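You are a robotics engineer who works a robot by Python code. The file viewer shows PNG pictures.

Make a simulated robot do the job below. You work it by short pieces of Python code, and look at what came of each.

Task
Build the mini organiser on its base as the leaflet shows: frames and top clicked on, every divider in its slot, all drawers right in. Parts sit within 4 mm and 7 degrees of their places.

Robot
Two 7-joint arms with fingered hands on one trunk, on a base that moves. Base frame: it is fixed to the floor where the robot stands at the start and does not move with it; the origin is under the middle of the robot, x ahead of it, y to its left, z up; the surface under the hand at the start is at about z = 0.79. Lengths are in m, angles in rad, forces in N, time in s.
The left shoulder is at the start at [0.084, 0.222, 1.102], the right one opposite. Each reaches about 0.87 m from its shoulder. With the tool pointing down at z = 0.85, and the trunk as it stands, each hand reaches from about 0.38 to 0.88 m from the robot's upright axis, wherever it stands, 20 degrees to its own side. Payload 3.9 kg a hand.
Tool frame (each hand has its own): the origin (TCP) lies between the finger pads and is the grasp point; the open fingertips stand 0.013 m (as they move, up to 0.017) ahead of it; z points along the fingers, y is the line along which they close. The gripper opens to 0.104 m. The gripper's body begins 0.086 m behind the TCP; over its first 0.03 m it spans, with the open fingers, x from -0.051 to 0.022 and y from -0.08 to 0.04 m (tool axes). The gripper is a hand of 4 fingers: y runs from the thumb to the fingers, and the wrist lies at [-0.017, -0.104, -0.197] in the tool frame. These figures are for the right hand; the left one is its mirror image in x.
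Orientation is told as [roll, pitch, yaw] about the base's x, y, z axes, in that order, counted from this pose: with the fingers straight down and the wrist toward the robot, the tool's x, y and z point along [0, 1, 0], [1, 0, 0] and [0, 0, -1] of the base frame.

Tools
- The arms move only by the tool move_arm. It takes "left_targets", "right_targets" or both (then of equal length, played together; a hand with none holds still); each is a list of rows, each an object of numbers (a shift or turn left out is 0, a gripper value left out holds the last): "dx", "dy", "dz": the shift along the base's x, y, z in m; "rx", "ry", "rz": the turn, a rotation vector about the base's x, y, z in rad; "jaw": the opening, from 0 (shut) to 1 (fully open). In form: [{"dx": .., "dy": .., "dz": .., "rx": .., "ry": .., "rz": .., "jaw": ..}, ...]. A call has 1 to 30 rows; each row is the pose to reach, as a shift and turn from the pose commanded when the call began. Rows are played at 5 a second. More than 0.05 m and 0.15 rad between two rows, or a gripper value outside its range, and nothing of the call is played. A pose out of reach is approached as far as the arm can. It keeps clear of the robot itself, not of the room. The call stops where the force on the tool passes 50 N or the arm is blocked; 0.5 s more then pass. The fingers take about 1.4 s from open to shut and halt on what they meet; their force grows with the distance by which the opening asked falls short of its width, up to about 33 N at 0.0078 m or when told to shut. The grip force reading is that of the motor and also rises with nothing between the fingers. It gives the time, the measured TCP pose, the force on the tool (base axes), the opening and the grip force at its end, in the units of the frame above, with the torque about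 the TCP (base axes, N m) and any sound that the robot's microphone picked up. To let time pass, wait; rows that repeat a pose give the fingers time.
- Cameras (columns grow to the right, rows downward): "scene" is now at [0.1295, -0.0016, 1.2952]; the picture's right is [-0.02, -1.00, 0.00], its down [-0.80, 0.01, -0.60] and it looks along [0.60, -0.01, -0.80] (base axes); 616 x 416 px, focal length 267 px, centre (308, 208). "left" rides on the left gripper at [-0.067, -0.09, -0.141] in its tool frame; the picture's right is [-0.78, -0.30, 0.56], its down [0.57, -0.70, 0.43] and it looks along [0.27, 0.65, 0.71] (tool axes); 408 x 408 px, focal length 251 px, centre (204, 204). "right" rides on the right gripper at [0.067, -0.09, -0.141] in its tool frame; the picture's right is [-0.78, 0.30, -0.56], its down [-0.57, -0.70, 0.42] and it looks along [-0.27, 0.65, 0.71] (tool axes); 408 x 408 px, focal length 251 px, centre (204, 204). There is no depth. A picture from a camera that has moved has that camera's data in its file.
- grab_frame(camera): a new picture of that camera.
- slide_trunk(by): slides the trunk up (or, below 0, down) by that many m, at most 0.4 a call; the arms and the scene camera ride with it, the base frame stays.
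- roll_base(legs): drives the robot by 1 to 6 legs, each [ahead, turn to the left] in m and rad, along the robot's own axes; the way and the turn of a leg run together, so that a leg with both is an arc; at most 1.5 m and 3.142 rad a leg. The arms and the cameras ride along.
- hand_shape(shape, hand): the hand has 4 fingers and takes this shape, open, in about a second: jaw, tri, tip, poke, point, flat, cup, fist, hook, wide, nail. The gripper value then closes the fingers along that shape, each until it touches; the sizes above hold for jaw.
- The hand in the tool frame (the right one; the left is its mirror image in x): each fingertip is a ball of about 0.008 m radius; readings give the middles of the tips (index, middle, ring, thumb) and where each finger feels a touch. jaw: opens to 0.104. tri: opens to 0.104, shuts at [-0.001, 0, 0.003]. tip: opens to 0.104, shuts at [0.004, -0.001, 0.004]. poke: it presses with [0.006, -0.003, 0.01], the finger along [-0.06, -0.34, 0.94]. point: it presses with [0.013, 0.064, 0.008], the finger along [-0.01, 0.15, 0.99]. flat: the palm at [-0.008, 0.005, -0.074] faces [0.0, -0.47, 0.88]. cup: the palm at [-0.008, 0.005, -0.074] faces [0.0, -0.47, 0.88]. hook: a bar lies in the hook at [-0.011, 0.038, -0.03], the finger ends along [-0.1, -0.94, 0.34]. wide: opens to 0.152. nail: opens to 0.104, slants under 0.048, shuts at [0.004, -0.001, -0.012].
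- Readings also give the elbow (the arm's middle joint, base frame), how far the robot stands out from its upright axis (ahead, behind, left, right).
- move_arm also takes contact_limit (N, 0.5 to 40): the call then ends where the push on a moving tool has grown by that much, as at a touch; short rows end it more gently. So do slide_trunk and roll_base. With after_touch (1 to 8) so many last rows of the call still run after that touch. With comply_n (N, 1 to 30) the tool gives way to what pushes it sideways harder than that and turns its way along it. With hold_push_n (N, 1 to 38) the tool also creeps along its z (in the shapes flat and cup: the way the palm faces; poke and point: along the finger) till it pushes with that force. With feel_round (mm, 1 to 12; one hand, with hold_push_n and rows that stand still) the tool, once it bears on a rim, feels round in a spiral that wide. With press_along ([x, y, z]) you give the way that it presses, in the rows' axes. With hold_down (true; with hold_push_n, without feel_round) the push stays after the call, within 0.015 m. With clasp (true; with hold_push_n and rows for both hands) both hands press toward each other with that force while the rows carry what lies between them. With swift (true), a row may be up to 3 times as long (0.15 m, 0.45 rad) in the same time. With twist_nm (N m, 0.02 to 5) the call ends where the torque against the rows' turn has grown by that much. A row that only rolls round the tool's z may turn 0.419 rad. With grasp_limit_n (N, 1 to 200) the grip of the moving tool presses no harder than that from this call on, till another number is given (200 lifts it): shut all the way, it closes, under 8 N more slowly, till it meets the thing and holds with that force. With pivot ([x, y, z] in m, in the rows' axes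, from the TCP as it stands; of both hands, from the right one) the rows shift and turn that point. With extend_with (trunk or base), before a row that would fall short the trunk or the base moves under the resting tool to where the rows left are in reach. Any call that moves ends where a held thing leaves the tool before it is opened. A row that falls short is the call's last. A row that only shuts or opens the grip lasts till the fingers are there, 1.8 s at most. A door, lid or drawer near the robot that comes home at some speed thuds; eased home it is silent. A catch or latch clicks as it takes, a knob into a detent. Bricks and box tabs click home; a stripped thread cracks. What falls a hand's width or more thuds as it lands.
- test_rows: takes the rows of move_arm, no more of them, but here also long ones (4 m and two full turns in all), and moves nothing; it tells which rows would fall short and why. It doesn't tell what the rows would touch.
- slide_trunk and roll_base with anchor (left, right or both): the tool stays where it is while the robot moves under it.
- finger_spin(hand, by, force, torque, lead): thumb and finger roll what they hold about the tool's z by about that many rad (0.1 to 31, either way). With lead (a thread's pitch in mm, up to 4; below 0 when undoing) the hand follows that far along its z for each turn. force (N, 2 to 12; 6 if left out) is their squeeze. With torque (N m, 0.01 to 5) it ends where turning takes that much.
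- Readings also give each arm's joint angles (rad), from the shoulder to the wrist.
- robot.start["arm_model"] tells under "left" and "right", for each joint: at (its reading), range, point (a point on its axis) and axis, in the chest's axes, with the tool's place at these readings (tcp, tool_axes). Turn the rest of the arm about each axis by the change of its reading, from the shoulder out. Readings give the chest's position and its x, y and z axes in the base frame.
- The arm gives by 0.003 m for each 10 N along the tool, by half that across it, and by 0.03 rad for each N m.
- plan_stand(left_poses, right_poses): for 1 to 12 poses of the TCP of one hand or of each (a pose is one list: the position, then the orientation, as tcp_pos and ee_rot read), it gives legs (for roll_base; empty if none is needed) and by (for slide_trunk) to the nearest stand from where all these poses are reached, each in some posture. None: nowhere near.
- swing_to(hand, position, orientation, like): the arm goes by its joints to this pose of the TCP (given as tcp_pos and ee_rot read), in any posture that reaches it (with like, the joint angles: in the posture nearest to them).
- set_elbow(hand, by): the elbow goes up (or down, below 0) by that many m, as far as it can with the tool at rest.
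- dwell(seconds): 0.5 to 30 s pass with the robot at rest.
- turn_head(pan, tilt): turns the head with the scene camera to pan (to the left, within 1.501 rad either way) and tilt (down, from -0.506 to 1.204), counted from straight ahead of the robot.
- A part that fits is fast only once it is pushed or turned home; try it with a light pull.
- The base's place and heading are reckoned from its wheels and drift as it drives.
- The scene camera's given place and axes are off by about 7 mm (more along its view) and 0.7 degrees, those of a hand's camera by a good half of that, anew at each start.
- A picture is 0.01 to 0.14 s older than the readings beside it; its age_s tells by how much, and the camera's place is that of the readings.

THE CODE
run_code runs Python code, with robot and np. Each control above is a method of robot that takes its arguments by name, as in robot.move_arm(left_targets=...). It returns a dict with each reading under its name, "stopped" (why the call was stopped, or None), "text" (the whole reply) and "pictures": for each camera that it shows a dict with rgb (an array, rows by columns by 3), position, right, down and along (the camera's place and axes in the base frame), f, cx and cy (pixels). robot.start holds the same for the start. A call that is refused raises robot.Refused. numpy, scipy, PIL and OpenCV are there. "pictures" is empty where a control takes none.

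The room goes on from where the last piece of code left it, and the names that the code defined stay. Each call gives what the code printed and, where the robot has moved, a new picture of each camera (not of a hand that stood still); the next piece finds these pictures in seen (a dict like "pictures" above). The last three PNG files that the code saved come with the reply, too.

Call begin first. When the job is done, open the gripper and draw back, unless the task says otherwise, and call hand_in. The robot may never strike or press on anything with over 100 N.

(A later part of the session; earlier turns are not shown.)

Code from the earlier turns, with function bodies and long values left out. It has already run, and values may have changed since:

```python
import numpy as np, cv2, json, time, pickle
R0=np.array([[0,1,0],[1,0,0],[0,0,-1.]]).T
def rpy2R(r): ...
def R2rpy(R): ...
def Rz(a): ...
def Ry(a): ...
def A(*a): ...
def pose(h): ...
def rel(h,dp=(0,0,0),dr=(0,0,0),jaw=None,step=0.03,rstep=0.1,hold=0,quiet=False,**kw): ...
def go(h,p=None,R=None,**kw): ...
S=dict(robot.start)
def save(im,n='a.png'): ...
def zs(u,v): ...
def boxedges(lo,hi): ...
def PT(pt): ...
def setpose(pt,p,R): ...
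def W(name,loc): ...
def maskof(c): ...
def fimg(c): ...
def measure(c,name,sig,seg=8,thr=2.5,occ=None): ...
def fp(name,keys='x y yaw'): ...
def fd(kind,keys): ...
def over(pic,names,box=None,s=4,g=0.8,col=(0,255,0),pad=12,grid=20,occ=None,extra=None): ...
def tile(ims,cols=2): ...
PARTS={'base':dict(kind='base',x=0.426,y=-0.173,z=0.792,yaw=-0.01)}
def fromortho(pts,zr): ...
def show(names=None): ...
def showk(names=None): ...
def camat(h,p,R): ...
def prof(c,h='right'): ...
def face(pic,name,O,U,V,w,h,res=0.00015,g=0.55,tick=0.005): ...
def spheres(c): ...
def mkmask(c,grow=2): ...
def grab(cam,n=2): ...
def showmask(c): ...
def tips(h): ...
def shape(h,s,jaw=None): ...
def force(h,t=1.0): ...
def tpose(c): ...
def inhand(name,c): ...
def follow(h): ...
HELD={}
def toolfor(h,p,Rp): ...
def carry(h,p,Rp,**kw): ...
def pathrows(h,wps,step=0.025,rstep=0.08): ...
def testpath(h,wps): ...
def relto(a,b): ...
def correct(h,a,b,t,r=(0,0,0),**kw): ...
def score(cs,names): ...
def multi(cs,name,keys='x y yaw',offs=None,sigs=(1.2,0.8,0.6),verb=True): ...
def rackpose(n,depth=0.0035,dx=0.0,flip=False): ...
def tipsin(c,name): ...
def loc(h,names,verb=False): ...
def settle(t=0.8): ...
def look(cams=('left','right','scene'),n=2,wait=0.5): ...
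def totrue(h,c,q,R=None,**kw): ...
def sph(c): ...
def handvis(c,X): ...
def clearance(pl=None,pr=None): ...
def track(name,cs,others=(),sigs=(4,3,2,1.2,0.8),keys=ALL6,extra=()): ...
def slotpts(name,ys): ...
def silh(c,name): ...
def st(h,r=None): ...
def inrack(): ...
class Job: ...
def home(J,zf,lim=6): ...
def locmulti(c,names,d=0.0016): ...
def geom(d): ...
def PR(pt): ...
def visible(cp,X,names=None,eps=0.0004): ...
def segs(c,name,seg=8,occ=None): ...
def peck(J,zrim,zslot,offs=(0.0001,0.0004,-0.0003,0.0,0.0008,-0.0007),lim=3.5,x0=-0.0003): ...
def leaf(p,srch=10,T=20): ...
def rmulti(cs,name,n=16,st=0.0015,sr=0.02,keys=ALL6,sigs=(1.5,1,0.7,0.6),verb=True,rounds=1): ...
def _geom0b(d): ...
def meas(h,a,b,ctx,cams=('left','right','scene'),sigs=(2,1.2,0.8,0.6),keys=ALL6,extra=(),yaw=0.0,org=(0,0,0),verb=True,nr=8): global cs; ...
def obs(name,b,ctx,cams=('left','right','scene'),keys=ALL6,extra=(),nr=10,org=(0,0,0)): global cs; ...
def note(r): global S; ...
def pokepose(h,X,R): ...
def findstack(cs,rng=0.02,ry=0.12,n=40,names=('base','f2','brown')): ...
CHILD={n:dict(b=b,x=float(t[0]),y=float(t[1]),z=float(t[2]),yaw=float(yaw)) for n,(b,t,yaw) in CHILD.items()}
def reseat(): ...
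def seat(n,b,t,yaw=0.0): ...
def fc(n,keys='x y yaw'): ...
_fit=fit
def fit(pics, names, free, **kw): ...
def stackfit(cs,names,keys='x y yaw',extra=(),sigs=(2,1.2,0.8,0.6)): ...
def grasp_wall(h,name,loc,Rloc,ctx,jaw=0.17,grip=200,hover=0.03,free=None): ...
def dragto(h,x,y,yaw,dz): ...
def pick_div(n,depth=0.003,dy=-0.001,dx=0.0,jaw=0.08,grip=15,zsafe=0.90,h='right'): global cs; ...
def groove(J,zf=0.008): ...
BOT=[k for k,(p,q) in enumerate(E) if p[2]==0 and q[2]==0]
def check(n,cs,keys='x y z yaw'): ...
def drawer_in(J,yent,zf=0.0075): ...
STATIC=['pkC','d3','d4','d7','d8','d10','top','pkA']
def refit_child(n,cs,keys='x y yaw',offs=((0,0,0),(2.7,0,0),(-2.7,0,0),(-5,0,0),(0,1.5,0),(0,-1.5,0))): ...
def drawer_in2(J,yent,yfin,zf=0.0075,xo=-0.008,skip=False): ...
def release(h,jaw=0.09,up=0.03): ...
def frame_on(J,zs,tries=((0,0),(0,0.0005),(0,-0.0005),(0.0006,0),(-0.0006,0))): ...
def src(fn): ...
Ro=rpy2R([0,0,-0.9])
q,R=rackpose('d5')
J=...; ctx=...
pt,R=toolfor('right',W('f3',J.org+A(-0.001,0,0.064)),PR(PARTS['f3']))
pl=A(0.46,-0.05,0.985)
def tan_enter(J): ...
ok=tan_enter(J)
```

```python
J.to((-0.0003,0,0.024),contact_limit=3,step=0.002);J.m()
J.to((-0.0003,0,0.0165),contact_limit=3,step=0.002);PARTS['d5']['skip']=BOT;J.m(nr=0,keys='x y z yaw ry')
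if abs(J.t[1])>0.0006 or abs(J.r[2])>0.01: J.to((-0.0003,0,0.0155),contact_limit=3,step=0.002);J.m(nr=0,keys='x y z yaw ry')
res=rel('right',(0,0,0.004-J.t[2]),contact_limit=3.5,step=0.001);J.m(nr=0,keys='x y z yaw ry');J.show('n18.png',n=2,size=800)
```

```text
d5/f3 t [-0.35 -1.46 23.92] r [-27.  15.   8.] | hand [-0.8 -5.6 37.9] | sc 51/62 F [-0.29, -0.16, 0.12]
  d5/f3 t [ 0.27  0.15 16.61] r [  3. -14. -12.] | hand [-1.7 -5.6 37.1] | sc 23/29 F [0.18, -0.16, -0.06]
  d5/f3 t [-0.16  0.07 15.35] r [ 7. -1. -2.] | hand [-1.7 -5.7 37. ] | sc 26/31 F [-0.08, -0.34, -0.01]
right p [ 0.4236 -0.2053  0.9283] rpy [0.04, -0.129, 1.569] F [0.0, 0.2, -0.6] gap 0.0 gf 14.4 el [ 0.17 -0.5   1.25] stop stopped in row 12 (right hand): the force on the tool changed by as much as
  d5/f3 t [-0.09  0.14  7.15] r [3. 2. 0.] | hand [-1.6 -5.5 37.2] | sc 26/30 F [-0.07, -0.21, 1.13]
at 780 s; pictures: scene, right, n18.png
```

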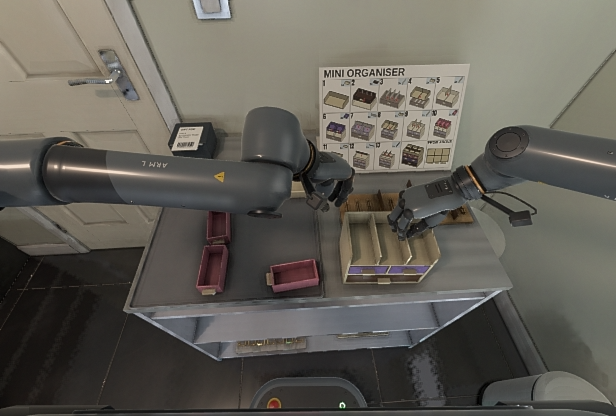

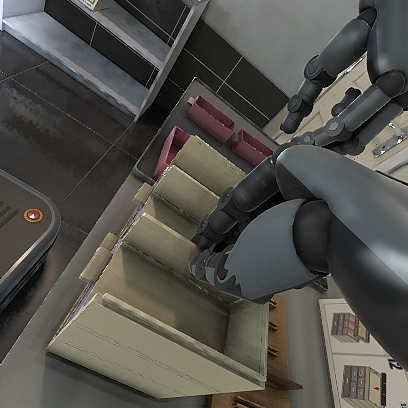

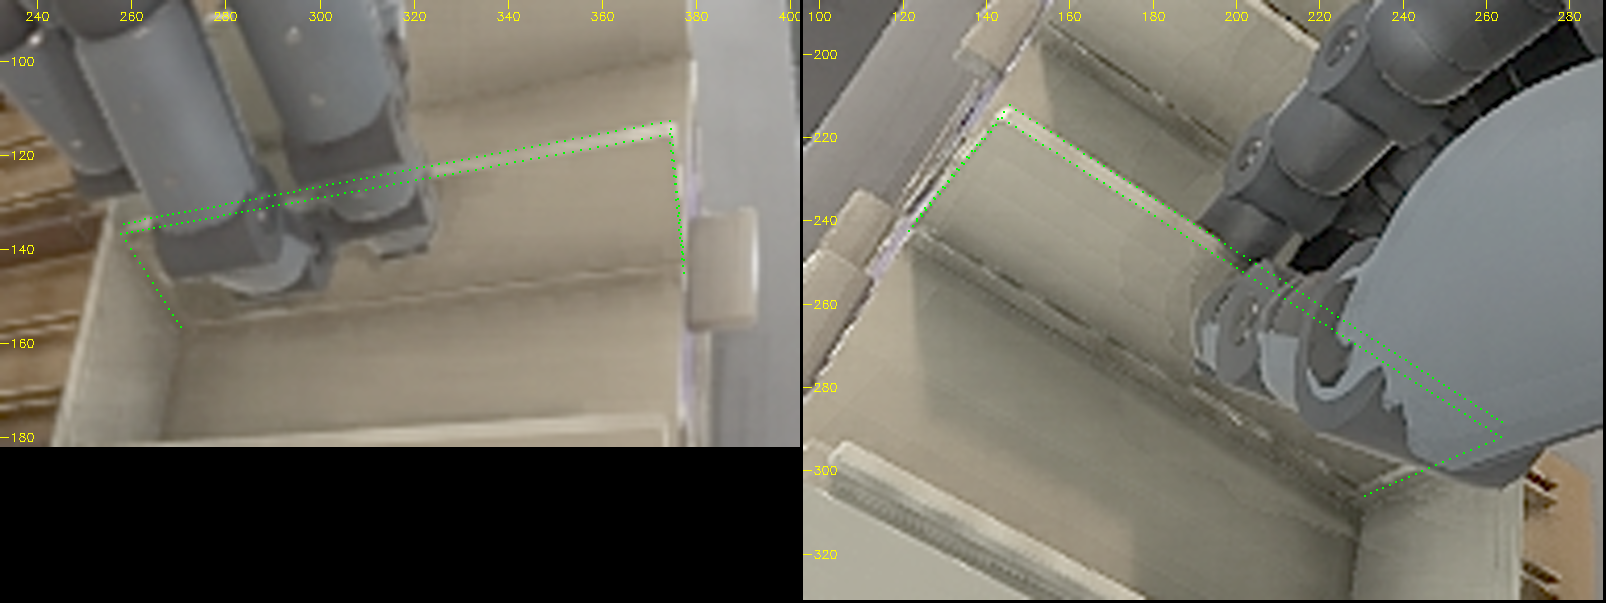

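```python
res=rel('right',(0,0,-0.003),contact_limit=4,step=0.001)
release('right')
rel('right',(0,0,0.03),quiet=True)
seat('d5','f3',(-0.0027,-0.0297,0.0072))
go('right',A(0.555,-0.365,1.0),rpy2R([0,0,1.45]),quiet=True)
cs=look()
for c in cs[:2]: locmulti(c,['f3']+ctx)
stackfit(cs,['base','f2','f3']);show(['base'])
check('d5',cs,'x y z yaw ry');check('d1',cs,'x y z yaw ry');reseat()
save(tile([over(c,['d1','d5'],s=700,g=0.55,pad=30) for c in cs],3),'n19.png')
```

```text
right p [ 0.4233 -0.2052  0.9282] rpy [0.04, -0.131, 1.569] F [-0.2, 0.1, 0.9] gap 0.0 gf 15.0 el [ 0.17 -0.5   1.25] stop stopped in row 3 (right hand): the force on the tool changed by as much as 
segs 998 / 979 med |r| 0.23 x=424.0(0.1) y=-176.3(0.1) yaw=0.6(1.0)
base x=424.0 y=-176.3 z=790.4 yaw=0.6 rx=0.0 ry=0.0
segs 57 / 58 med |r| 0.05 x=420.0(0.3) y=-205.7(0.2) z=890.4(0.2) yaw=-1.0(5.4) ry=-1.3(5.7)
  d5 in f3: t [ -4.02 -29.43   7.41] r [-0.  -1.3 -1.6]
segs 56 / 56 med |r| 0.10 x=421.4(0.3) y=-146.4(0.2) z=890.3(0.2) yaw=2.1(5.4) ry=-0.2(6.9)
  d1 in f3: t [-2.6  29.86  7.31] r [ 0.  -0.2  1.4]
at 787 s; pictures: scene, right
```

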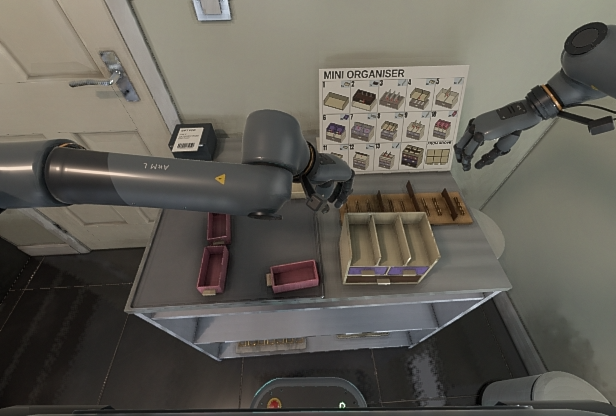

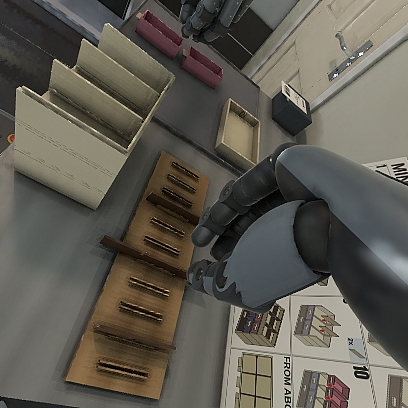

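View /workdir/runs/start0/n19.png

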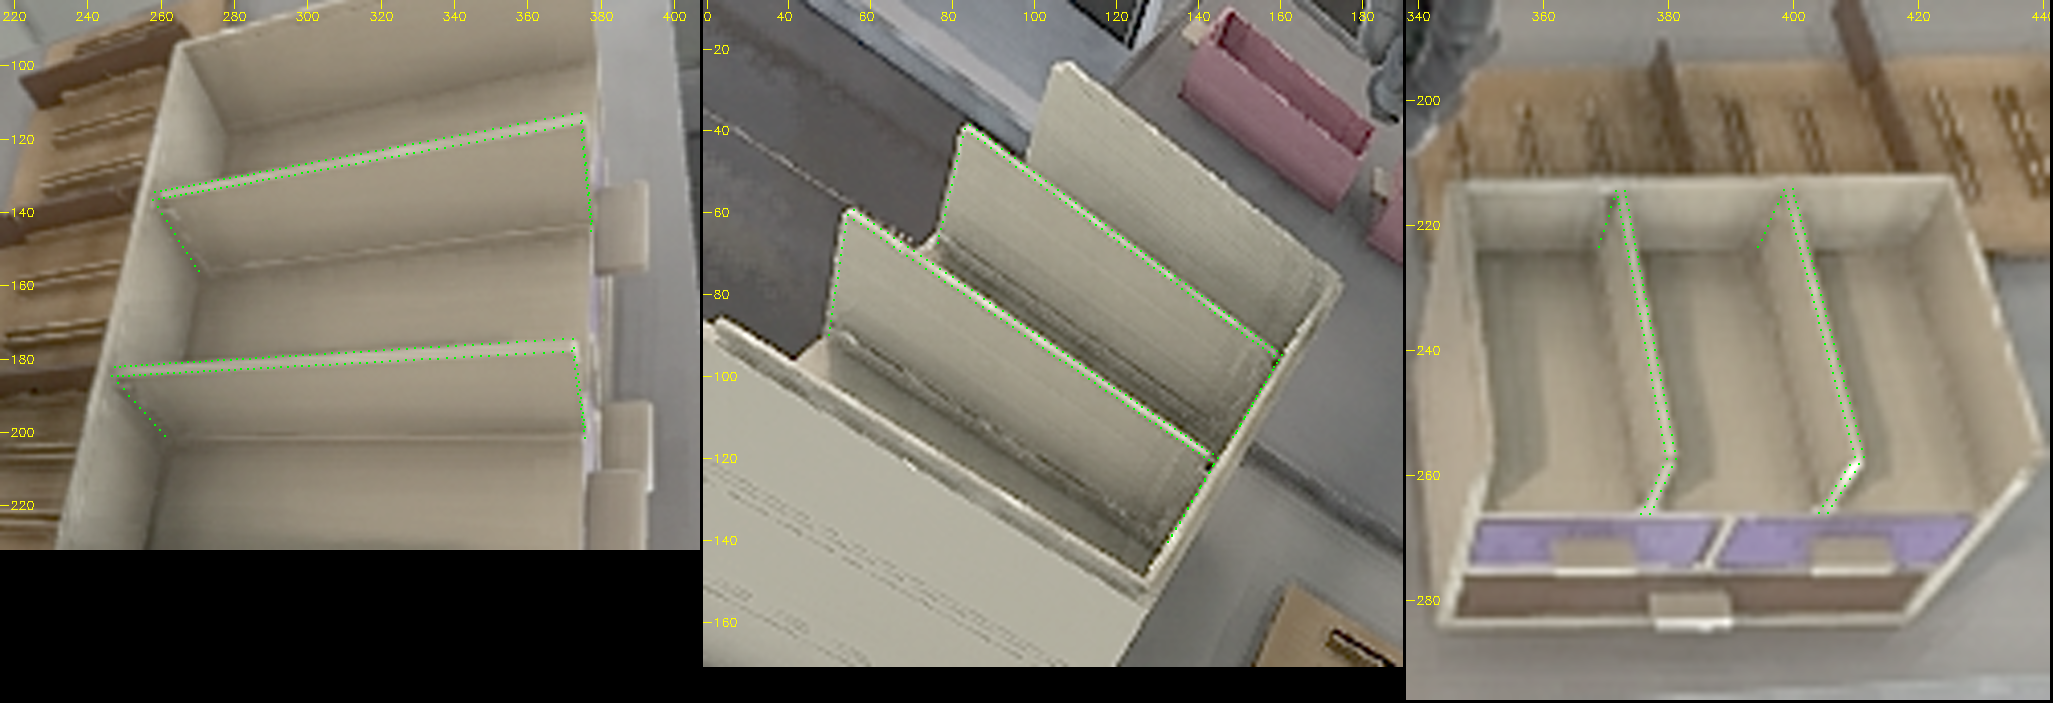

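```python
seat('d5','f3',(-0.004,-0.0295,0.0073))
STATIC[:]=['pkC','d4','d7','d10','top','pkB']
name='pkA';loc=(0.0509,0.0,0.029);Rloc=Ry(0.08)
Rg=PR(PARTS[name])@Rloc@R0;q=W(name,loc)-Rg@A(0,0,0.0035)
loc=(0.0509,-0.002,0.029)
print(q,R2rpy(Rg))
Rf=Ry(0.15)@R0
pf=W('f3',(-0.032+0.051,-0.0595,0.0075+0.029))
ok=testpath('left',[(A(0.52,0.1,0.99),Rg),(q+A(0,0,0.05),Rg),(q,Rg),(q+A(0,0,0.17),Rg),(A(0.52,0.0,1.0),Rf),(pf+A(0,0,0.06),Rf),(pf,Rf)])
print(clearance((pf,Rf),None))
if ok:
    go('left',A(0.52,0.1,0.99),Rg,quiet=True)
    print(grasp_wall('left',name,loc,Rloc,STATIC+['base']))
    cs=look();save(tile([over(c,[name],s=700,g=0.55,pad=30) for c in (cs[0],cs[2])],2),'n20.png')
```

```text
[0.5766 0.2429 0.8274] [0.     0.08   0.1869]
25 every row is in reach
0.09389514692667453
segs 256 / 260 med |r| 0.21 x=526.2(0.3) y=233.6(0.3) yaw=188.0(3.3)
left p [0.576  0.2391 0.8284] rpy [0.0, 0.08, 0.192] F [1.4, 0.2, -0.1] gap 0.0186 gf 0.0 el [0.24 0.46 1.16] stop None
  tips in pkA [[67.4, -9.5, 26.6], [66.4, 9.3, 26.4], [48.1, 29.1, 86.5], [32.3, -1.1, 30.9]]
  in hand [  1.5 -47.8  36.3] [  1. -83.  -5.]
left p [0.5759 0.2391 0.8285] rpy [0.0, 0.078, 0.192] F [-0.7, 0.0, 0.2] gap 0.0002 gf 32.9 el [0.24 0.46 1.16] stop None
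  tips [[-0.0067, 0.0059, 0.0031], [0.0108, 0.0036, 0.0023], [0.0294, -0.0078, -0.0599], [0.0005, -0.0069, 0.0016]] [('left_touch', [[-0.008, 0.0015, 0.0035], [0.011, -0.0012, 0.0036], None, [0.0001, -0.0019, 0.0025]])]
True
at 799 s; pictures: scene, left, n20.png
```

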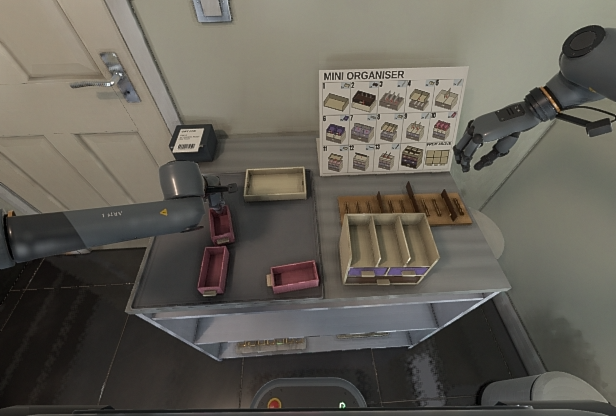

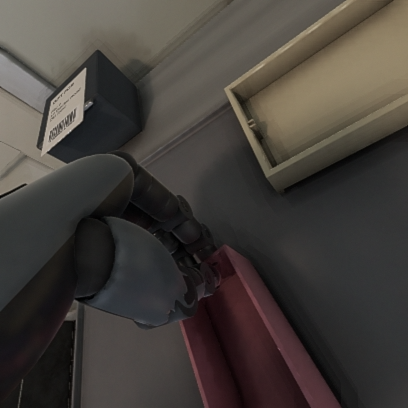

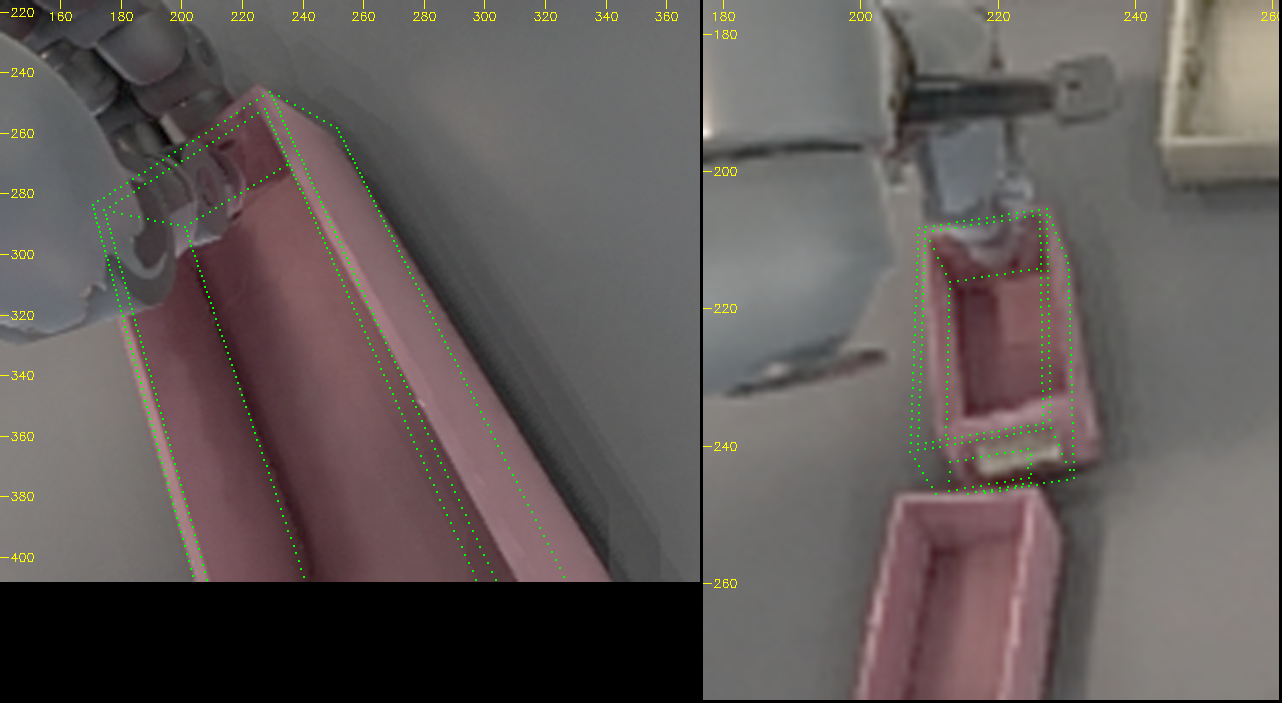

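```python
rel('left',(0,0,0.02),step=0.004,contact_limit=5);rel('left',(0,0,0.04),step=0.01,quiet=True);tips('left')
cs=look();follow('left')
locmulti(cs[0],STATIC+['base']);locmulti(cs[1],STATIC+['base','f2','f3'])
n,t,Rr=HELD['left']
p,R=tpose(cs[0]);X=p+R@A(0,0,0.003);Rp=Rz(0.11)@PR(PARTS[n]);setpose(PARTS[n],X-Rp@A(0.0509,-0.002,0.029),Rp)
rmulti(cs,n,n=24,st=0.003,sr=0.05,sigs=(5,3,1.5,0.8,0.6),rounds=2);inhand(n,cs[0]);show([n])
save(tile([over(c,[n],s=620,g=0.55,pad=30) for c in cs],3),'n21.png')
```

```text
left p [0.5747 0.2412 0.8484] rpy [0.0, 0.078, 0.192] F [0.5, 0.3, 0.1] gap 0.0002 gf 33.2 el [0.24 0.46 1.18] stop None
  tips [[-0.0067, 0.0059, 0.0031], [0.0113, 0.0039, 0.004], [0.0304, -0.0052, -0.0642], [0.0005, -0.0069, 0.0016]] [('left_touch', [[-0.0081, 0.0007, 0.003], [0.0112, -0.0005, 0.0024], None, [0.0, -0.0017, 0.0021]])]
  rmulti pkA [(97, (0.0, 0.0, 0.0)), (97, (0.0, 0.0, -0.0)), (97, (-0.0, 0.0, -0.0)), (97, (0.0, 0.0, -0.0)), (97, (-0.0, -0.0, 0.0))]
  in hand [ -5.1 -54.5  28.7] [ -3.  65. 120.]
pkA x=520.7 y=225.8 z=863.8 yaw=315.5 rx=11.1 ry=142.4
at 802 s; pictures: scene, left, n21.png
```

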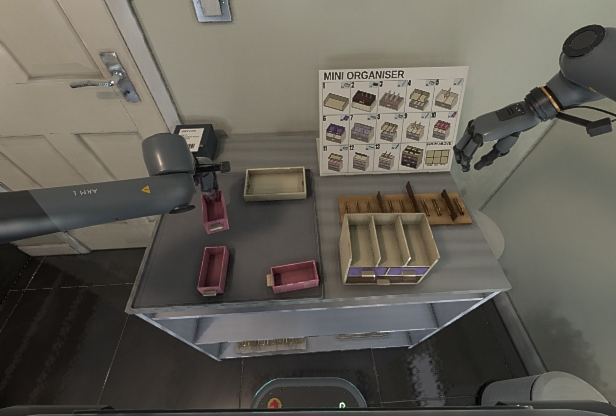

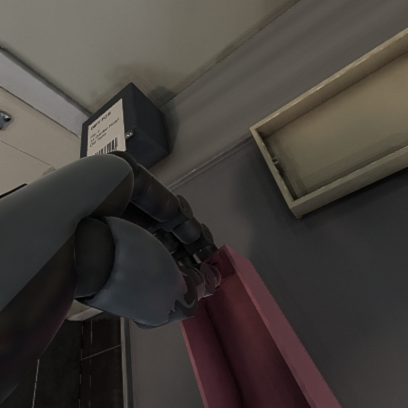

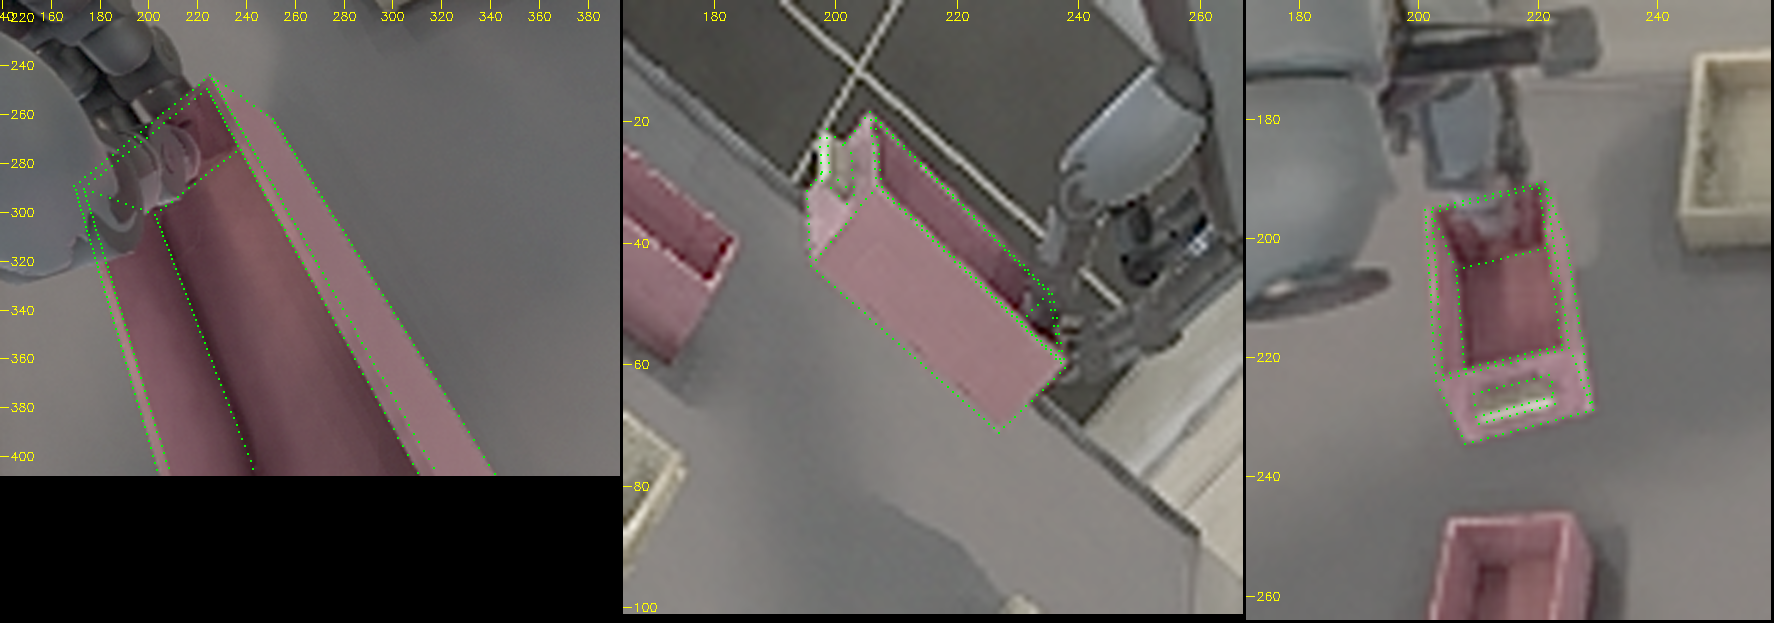

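```python
ctx=['base','f2','d1','d5']+STATIC
XO=-0.035
def drawer_over(n,yb,ye,via=(0.47,0.05)):
    global J
    J=Job('left',n,'f3',(0,0,0),0.0,ctx);Rb=PR(PARTS['f3'])
    w1=toolfor('left',A(PARTS[n]['x'],PARTS[n]['y'],0.955),PR(PARTS[n]))
    w2=toolfor('left',A(via[0],via[1],0.955),Rb)
    w3=toolfor('left',W('f3',(XO,ye,0.066)),Rb);w4=toolfor('left',W('f3',(XO,yb,0.0075)),Rb)
    print(w3[0],R2rpy(w3[1]),clearance(w3,None))
    if not testpath('left',[w1,w2,w3,w4]): return False
    for w in(w1,w2,w3): go('left',*w,step=0.025,rstep=0.07,quiet=True)
    follow('left');J.m(sigs=(3,2,1.2,0.8,0.6));J.to((XO,ye,0.056));J.m();return True
print(drawer_over('pkA',-0.0595,-0.0586));J.show('n22.png',n=3,size=620)
```

```text
[ 0.4418 -0.2363  0.9812] [ 0.0065 -0.0645 -0.1192] 0.10038271804618765
12 every row is in reach
  pkA/f3 t [-35.16 -63.19  66.54] r [-10. -13.   7.] | hand [ -5.6 -54.4  28.3] | sc 123/184 F [-0.09, -0.04, -0.59]
  pkA/f3 t [-33.5  -57.97  56.75] r [ 0. -1. -0.] | hand [ -5.5 -54.2  28.4] | sc 125/197 F [0.19, -0.32, -0.24]
True
at 810 s; pictures: scene, left, n22.png
```

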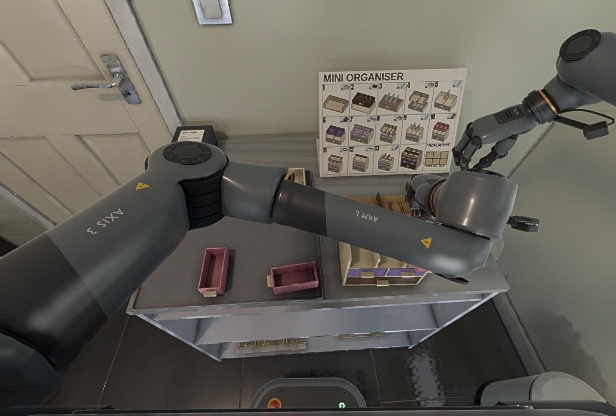

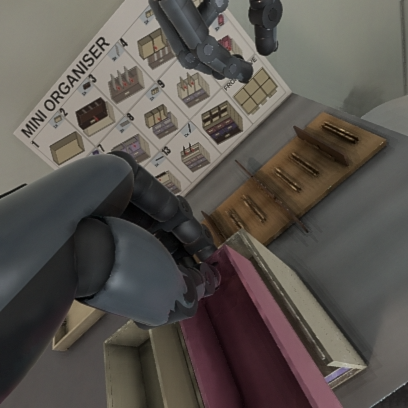

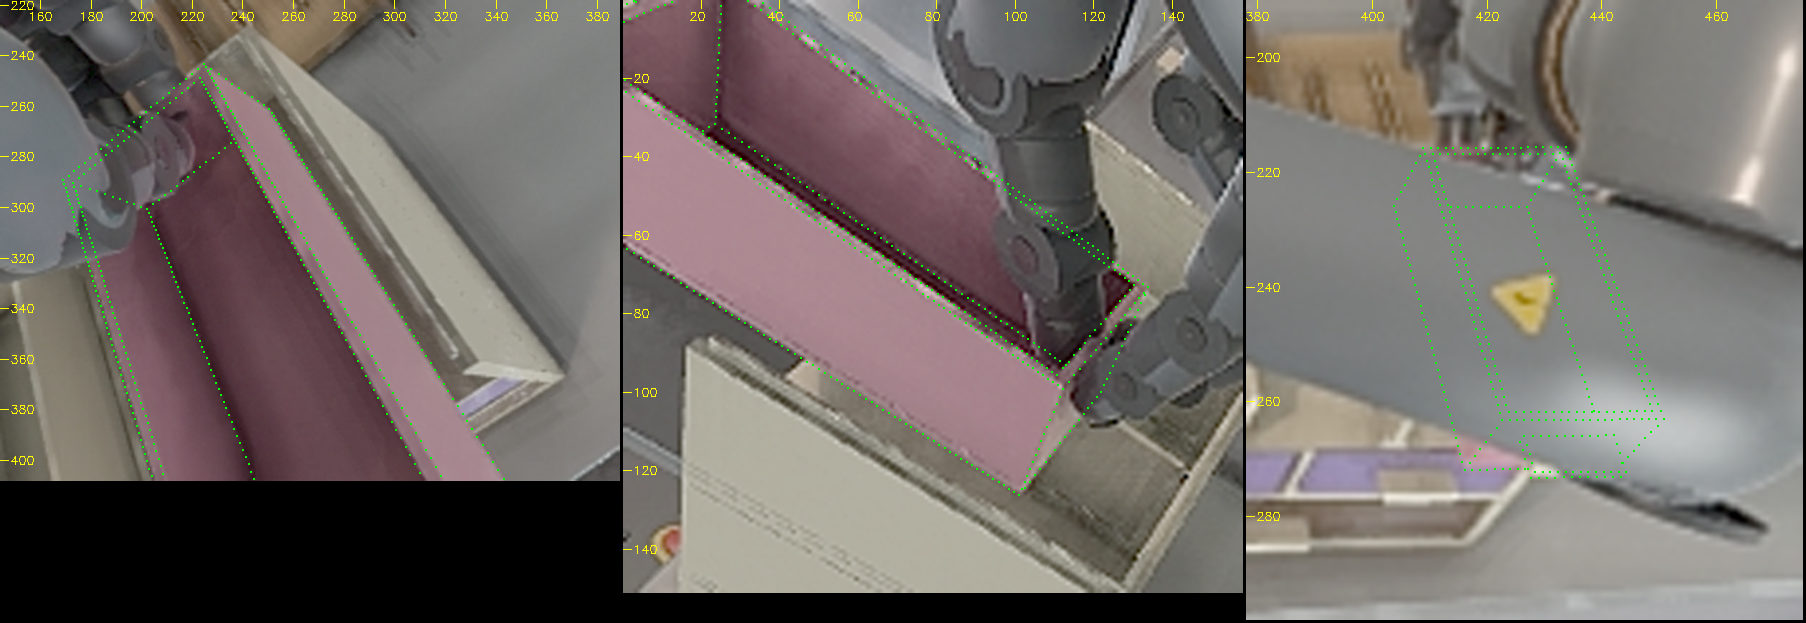

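```python
def drawer_down(J,yent,yfin,zf=0.0075,xo=None):
    xo=XO if xo is None else xo
    for k in range(3):
        J.to((xo,yent,0.054));t,r=J.m()
        if abs(t[1]-yent)<0.0008 and np.abs(r).max()<0.012: break
    res=J.to((xo,yent,0.040),contact_limit=2.5,step=0.002);t,r=J.m()
    if res['stopped'] or np.abs(r).max()>0.035: print('caught at the top');return False
    res=J.to((xo,(yent+yfin)/2,0.017),contact_limit=2.5,step=0.003);t,r=J.m()
    if res['stopped'] or np.abs(r).max()>0.035: print('caught halfway');return False
    for k,o in enumerate((0,0.0005,-0.0005,0.001)):
        J.to((xo,yfin+o,0.015));t,r=J.m()
        res=rel(J.h,(0,0,zf-0.002-t[2]),contact_limit=2.5,step=0.001,quiet=True);t,r=J.m()
        if t[2]<zf+0.0012 and np.abs(r[:2]).max()<0.025: return True
        rel(J.h,(0,0,0.006),quiet=True);J.m()
    return False
print(drawer_down(J,-0.0586,-0.0596));J.show('n23.png',n=2,size=800)
```

```text
pkA/f3 t [-35.64 -58.5   53.62] r [4. 5. 0.] | hand [ -5.4 -54.2  28.3] | sc 128/192 F [-0.06, -0.31, -0.26]
  pkA/f3 t [-35.3  -58.46  39.82] r [-2. -5. -1.] | hand [ -5.9 -53.6  27.9] | sc 104/175 F [0.0, -0.1, -0.35]
  pkA/f3 t [-34.64 -59.38  16.76] r [ 2.  2. -3.] | hand [ -5.6 -54.2  28.3] | sc 105/148 F [-0.31, -0.02, -0.33]
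  pkA/f3 t [-35.94 -58.5   14.18] r [ 2.  4. -1.] | hand [ -5.5 -54.2  28.6] | sc 104/147 F [-0.2, 0.06, -0.38]
left p [ 0.4416 -0.2356  0.9255] rpy [0.015, -0.052, -0.128] F [-0.4, -0.3, 1.2] gap 0.0002 gf 32.9 el [0.35 0.14 1.15] stop stopped in row 6 (left hand): the force on the tool changed by as much as w
  pkA/f3 t [-36.15 -58.13  12.24] r [19.  7.  4.] | hand [ -5.1 -54.2  28.7] | sc 103/151 F [-0.11, -0.28, 1.01]
  pkA/f3 t [-35.96 -58.89  18.69] r [16.  0.  4.] | hand [ -5.7 -54.2  28.3] | sc 99/150 F [-0.16, 0.04, -0.49]
  pkA/f3 t [-35.76 -59.07  13.66] r [1. 1. 5.] | hand [ -5.5 -54.5  28.8] | sc 110/152 F [-0.08, 0.01, -0.51]
left p [ 0.4421 -0.2357  0.9219] rpy [-0.002, -0.055, -0.126] F [0.0, -0.2, 1.4] gap 0.0002 gf 33.0 el [0.35 0.14 1.14] stop stopped in row 9 (left hand): the force on the tool changed by as much as w
  pkA/f3 t [-35.37 -58.87   7.91] r [-0.  3. -1.] | hand [ -5.  -54.8  28.8] | sc 89/130 F [-0.36, -0.87, 0.61]
True
at 825 s; pictures: scene, left, n23.png
```

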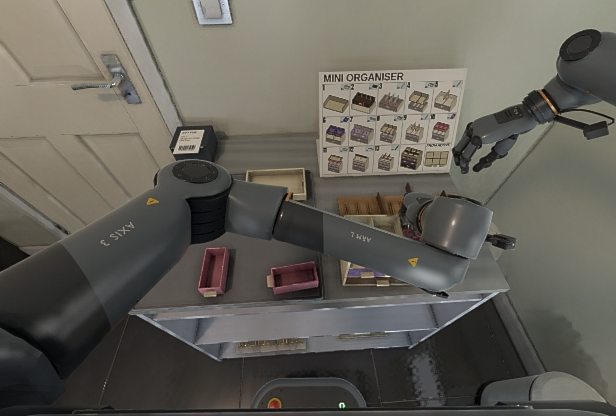

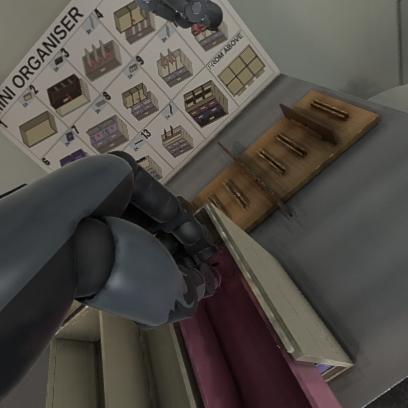

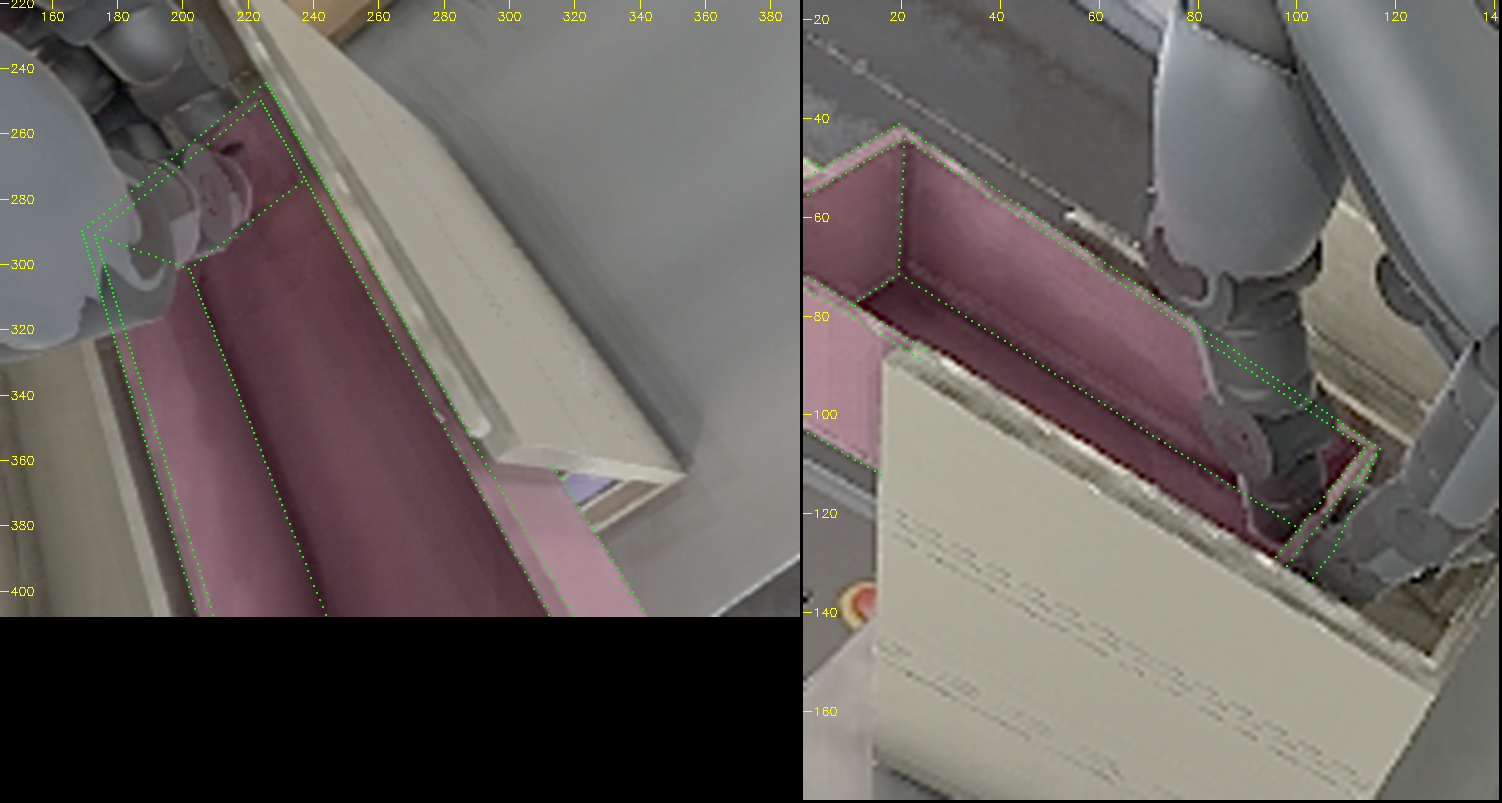

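```python
release('left',jaw=0.15,up=0.025)
rel('left',(0,0,0.025),quiet=True)
obs('pkA','f3',ctx);J.show('n24.png',n=2,size=800)
```

```text
sc 51
  pkA in f3: t [-33.28 -56.06   3.94] r [ 92.8 -29.   40.5]
at 830 s; pictures: scene, left, n24.png
```

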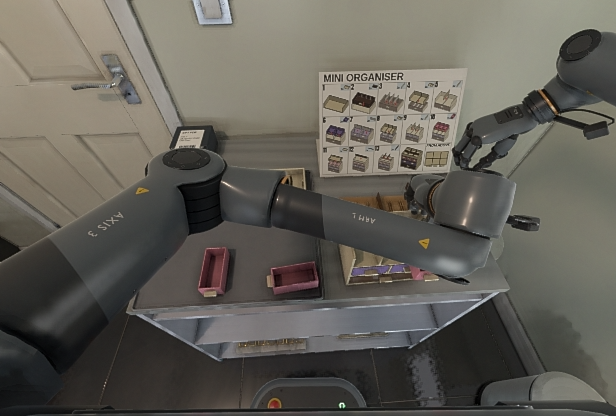

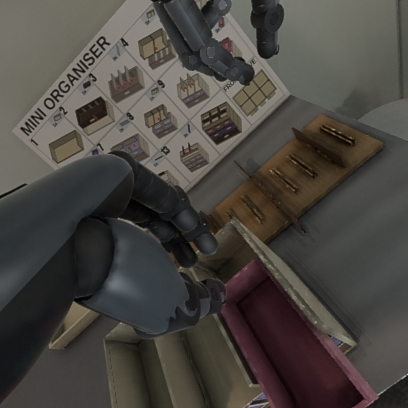

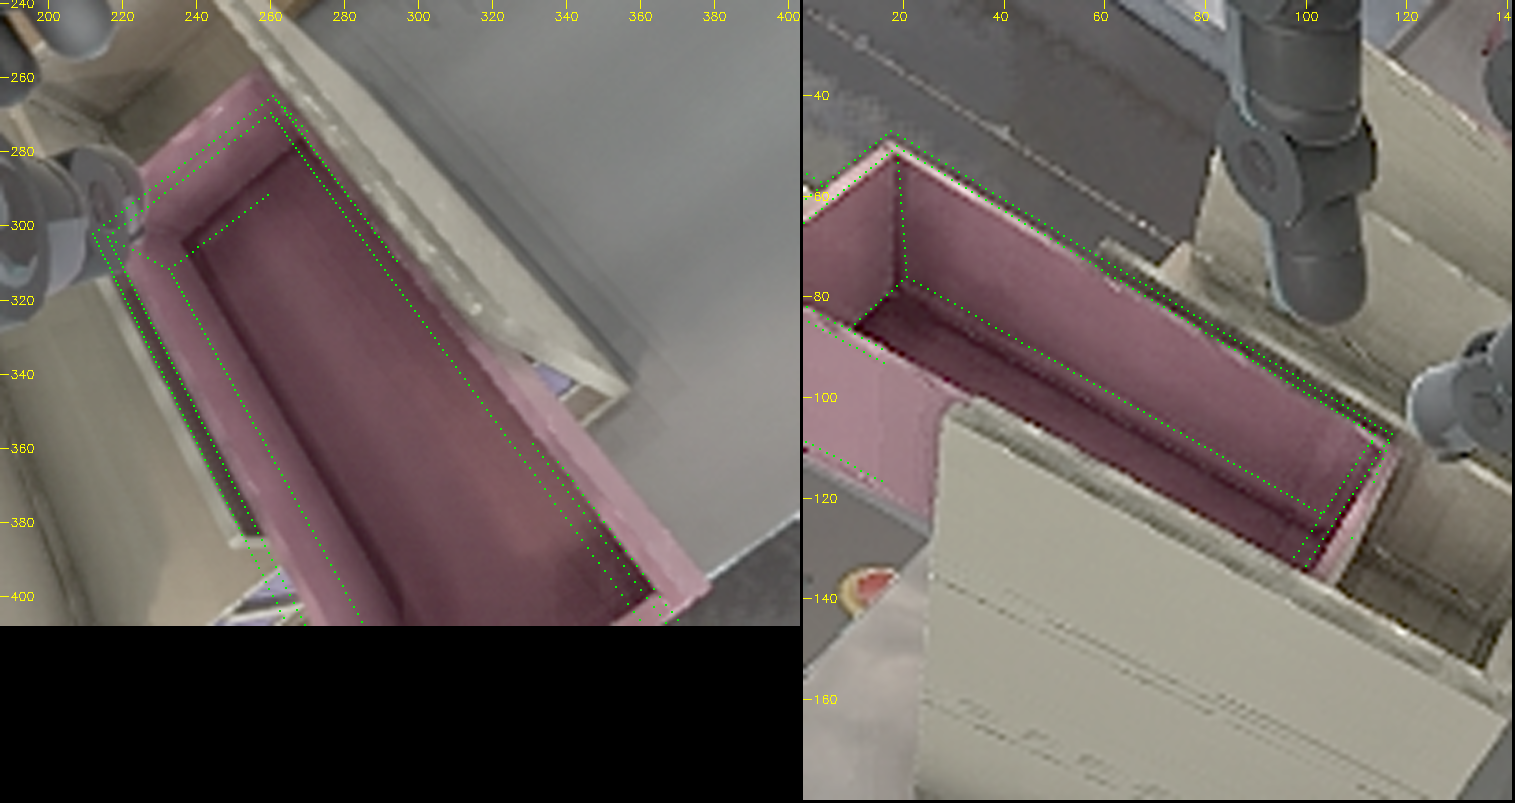

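```python
seat('pkA','f3',(-0.0354,-0.0592,0.0074))
cs=look()
for c in cs[:2]: locmulti(c,STATIC)
def findstack2(cs,rng=0.015,ry=0.12,n=30,big='f3'):
    p0=dict(PARTS['base']);g=np.random.default_rng(1);out=[]
    d=CHILD.pop(big)
    for i in range(n):
        P=PARTS[big];P.update(x=p0['x'],y=p0['y'],yaw=p0['yaw'])
        if i: P['x']+=g.uniform(-rng,rng);P['y']+=g.uniform(-rng,rng);P['yaw']+=g.uniform(-ry,ry)
        _fit(cs,[big],fp(big),sigs=(5,3,2,1.2,0.7),verb=False,prior=dict(yaw=0.2,x=0.03,y=0.03))
        out.append((score(cs,[big]),dict(PARTS[big])))
    out.sort(key=lambda a:-a[0]);print([(round(o[0]),round(o[1]['yaw'],3)) for o in out[:8]])
    for k in('x','y','yaw'): PARTS['base'][k]=out[0][1][k]
    items=list(CHILD.items());CHILD.clear()
    for k,v in items:
        if v['b']==big and big not in CHILD: CHILD[big]=d
        CHILD[k]=v
    CHILD.setdefault(big,d);reseat();show(['base'])
findstack2(cs)
stackfit(cs,['base','f2','f3','d1','d5']);show(['base'])
refit_child('pkA',cs,offs=((0,0,0),(2.7,0,0),(-2.7,0,0),(-5,0,0),(5,0,0)))
save(tile([over(c,['pkA','f3','d1','d5'],s=640,g=0.55,pad=30) for c in cs],3),'n25.png')
```

```text
[(117, 0.07), (117, 0.07), (117, 0.07), (107, 0.071), (83, 0.074), (83, 0.074), (81, 0.072), (76, 0.011)]
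base x=432.1 y=-178.9 z=790.4 yaw=69.6 rx=0.0 ry=0.0
segs 658 / 592 med |r| 0.18 x=432.0(0.2) y=-179.4(0.3) yaw=73.3(1.7)
base x=432.0 y=-179.4 z=790.4 yaw=73.3 rx=0.0 ry=0.0
  multi pkA [(115, (0.0, 0.0, 0.0)), (100, (2.5, -0.0, 0.0)), (94, (4.9, -0.0, 0.0)), (89, (8.1, -0.0, 0.0)), (88, (10.9, -0.0, 0.0))]
  pkA in f3: t [-41.25 -58.73   7.4 ] r [ 0.   0.  -3.6]
at 830 s; pictures: scene, n25.png
```

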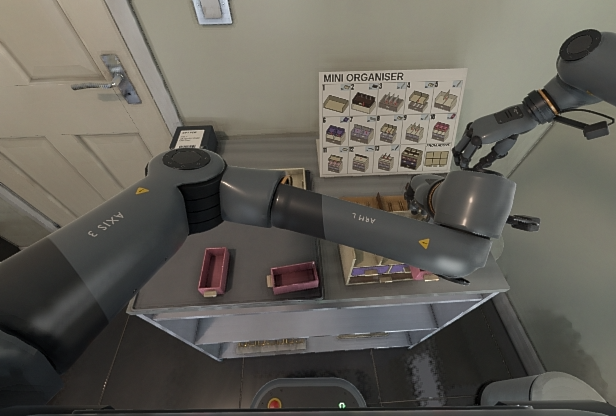

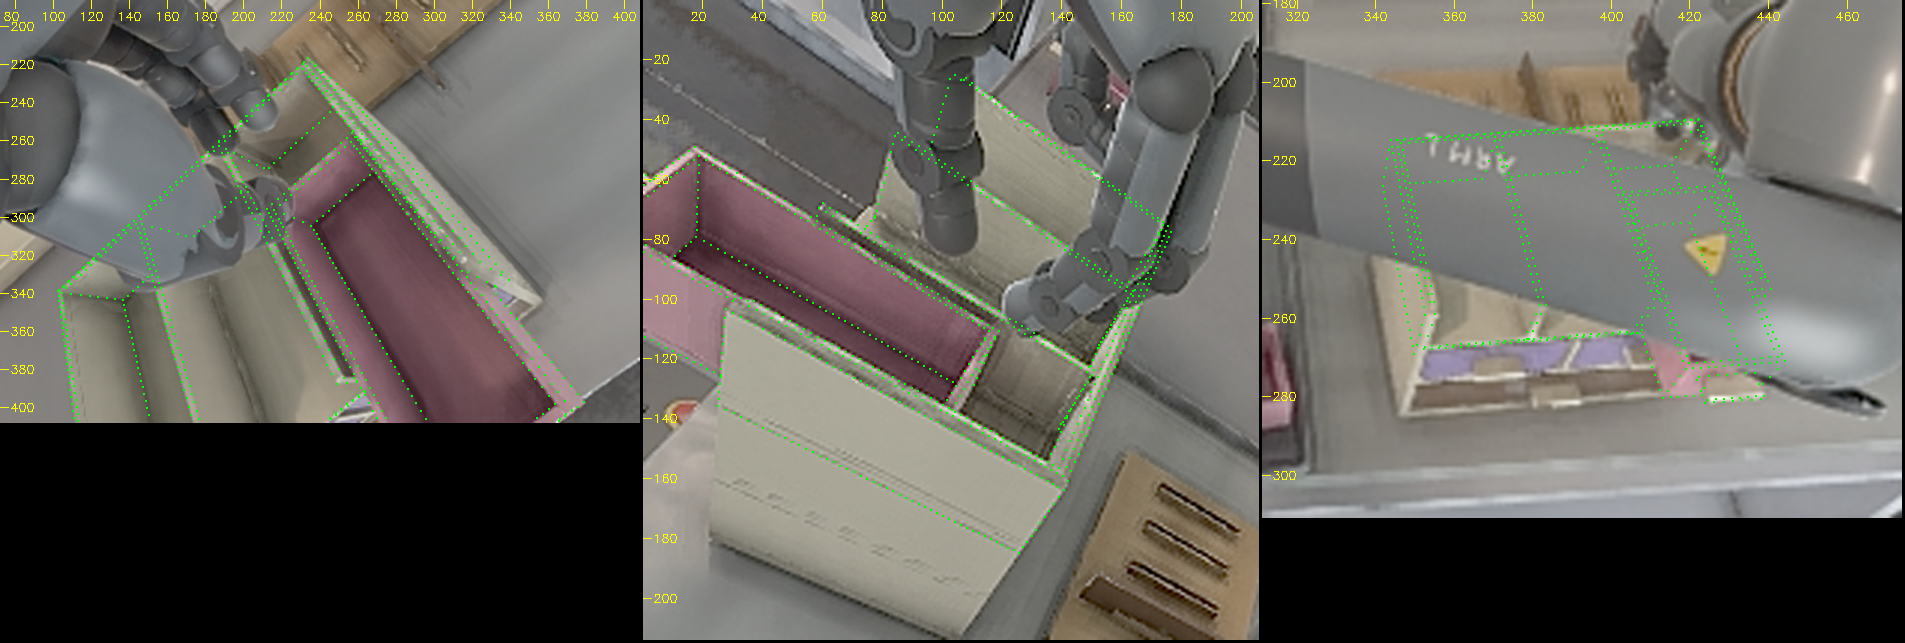

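```python
def pushpose(h,loc,tilt=0.3,yaw=1.57,lean=0.3):
    # poke finger's tip middle at loc of f3; finger upright, then tilted so its tip leads
    R=PR(PARTS['f3'])@Ry(-tilt)@Rz(yaw if h=='right' else -yaw)@Ry(-lean)@R0
    tip=A(0.0062 if h=='right' else -0.0062,-0.0002,0.0034)
    return W('f3',loc)-R@tip,R
for h in('left','right'):
  for yb in(-0.0595,0,0.0595):
    for yaw in(1.57,1.2):
        p0,R=pushpose(h,(-0.125,yb,0.031),yaw=yaw);p1,_=pushpose(h,(-0.074,yb,0.031),yaw=yaw)
        print(h,yb,yaw,p0,end=' ');testpath(h,[(pose(h)[0]+A(0,0,0.02),None),(p0+A(0,0,0.1),R),(p0,R),(p1,R)])
```

```text
left -0.0595 1.57 [ 0.3165 -0.2467  0.919 ] 10 every row is in reach
left -0.0595 1.2 [ 0.3157 -0.2446  0.9188] 9 every row is in reach
left 0 1.57 [ 0.3122 -0.1874  0.919 ] 10 every row is in reach
left 0 1.2 [ 0.3113 -0.1852  0.9188] 9 every row is in reach
left 0.0595 1.57 [ 0.3078 -0.128   0.919 ] 10 every row is in reach
left 0.0595 1.2 [ 0.307  -0.1259  0.9188] 9 every row is in reach
right -0.0595 1.57 [ 0.3167 -0.2483  0.919 ] 9 every row is in reach
right -0.0595 1.2 [ 0.3161 -0.2506  0.9188] 9 right hand would fall short: row 6 (row 6: joint 4, 5 at its end (1 is at the shoulder); short by 0.025 m and 0.052 rad; another posture of the arm reaches the last pose; with extend_with the robot looks for a place from which the rows are in reach)
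right 0 1.57 [ 0.3123 -0.189   0.919 ] 10 right hand would fall short: row 6, 7, 8, 9, 10 (row 6: the arm would meet the other arm; short by 0.032 m and 0.052 rad; another posture of the arm reaches the last pose; with extend_with the robot looks for a place from which the rows are in reach)
right 0 1.2 [ 0.3118 -0.1912  0.9188] 10 right hand would fall short: row 6, 7, 8, 9, 10 (row 6: the arm would meet the other arm; short by 0.028 m and 0.035 rad; another posture of the arm reaches the last pose; with extend_with the robot looks for a place from which the rows are in reach)
right 0.0595 1.57 [ 0.3079 -0.1297  0.919 ] 10 right hand would fall short: row 5, 6, 7, 8, 9, 10 (row 5: the arm would meet the other arm; short by 0.016 m and 0.017 rad; the last pose is in reach with the trunk moved by 0.05 m; with extend_with the robot looks for a place from which the rows are in reach)
right 0.0595 1.2 [ 0.3074 -0.1319  0.9188] 10 right hand would fall short: row 5, 6, 7, 8, 9, 10 (row 5: the arm would meet the other arm; short by 0.016 m and 0.017 rad; another posture of the arm reaches the last pose; with extend_with the robot looks for a place from which the rows are in reach)
at 830 s; pictures: scene
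```

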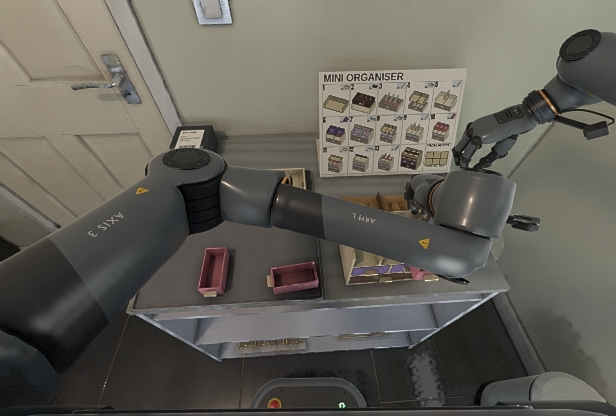

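```python
def push_ready(yb,x0=-0.125,z=0.031,**kw):
    p0,R=pushpose('left',(x0,yb,z),yaw=1.3,**kw)
    go('left',p0+A(0,0,0.1),R,quiet=True)
    if S['left_shape']!='poke': shape('left','poke')
    go('left',p0+A(0,0,0.03),R,quiet=True)
    return go('left',p0,R,step=0.005,contact_limit=2.5)
rel('left',(0,0,0.03),quiet=True)
push_ready(-0.059)
cs=look()
for c in cs[:2]: locmulti(c,['f3','pkA']+ctx)
tipsin(cs[0],'f3');save(tile([over(c,['pkA','f3'],s=640,g=0.55,pad=50) for c in cs],3),'n26.png')
```

```text
left p [ 0.3191 -0.243   0.9202] rpy [0.308, -0.368, -1.327] F [1.0, -0.4, 0.2] gap 0.0 gf 0.1 el [0.37 0.22 1.15] stop None
  tips in f3 [[-123.7, -58.6, 32.8], [-124.6, -36.3, 80.1], [-109.2, -26.6, 92.3], [-138.0, -42.7, 71.3]]
at 839 s; pictures: scene, left, n26.png
```

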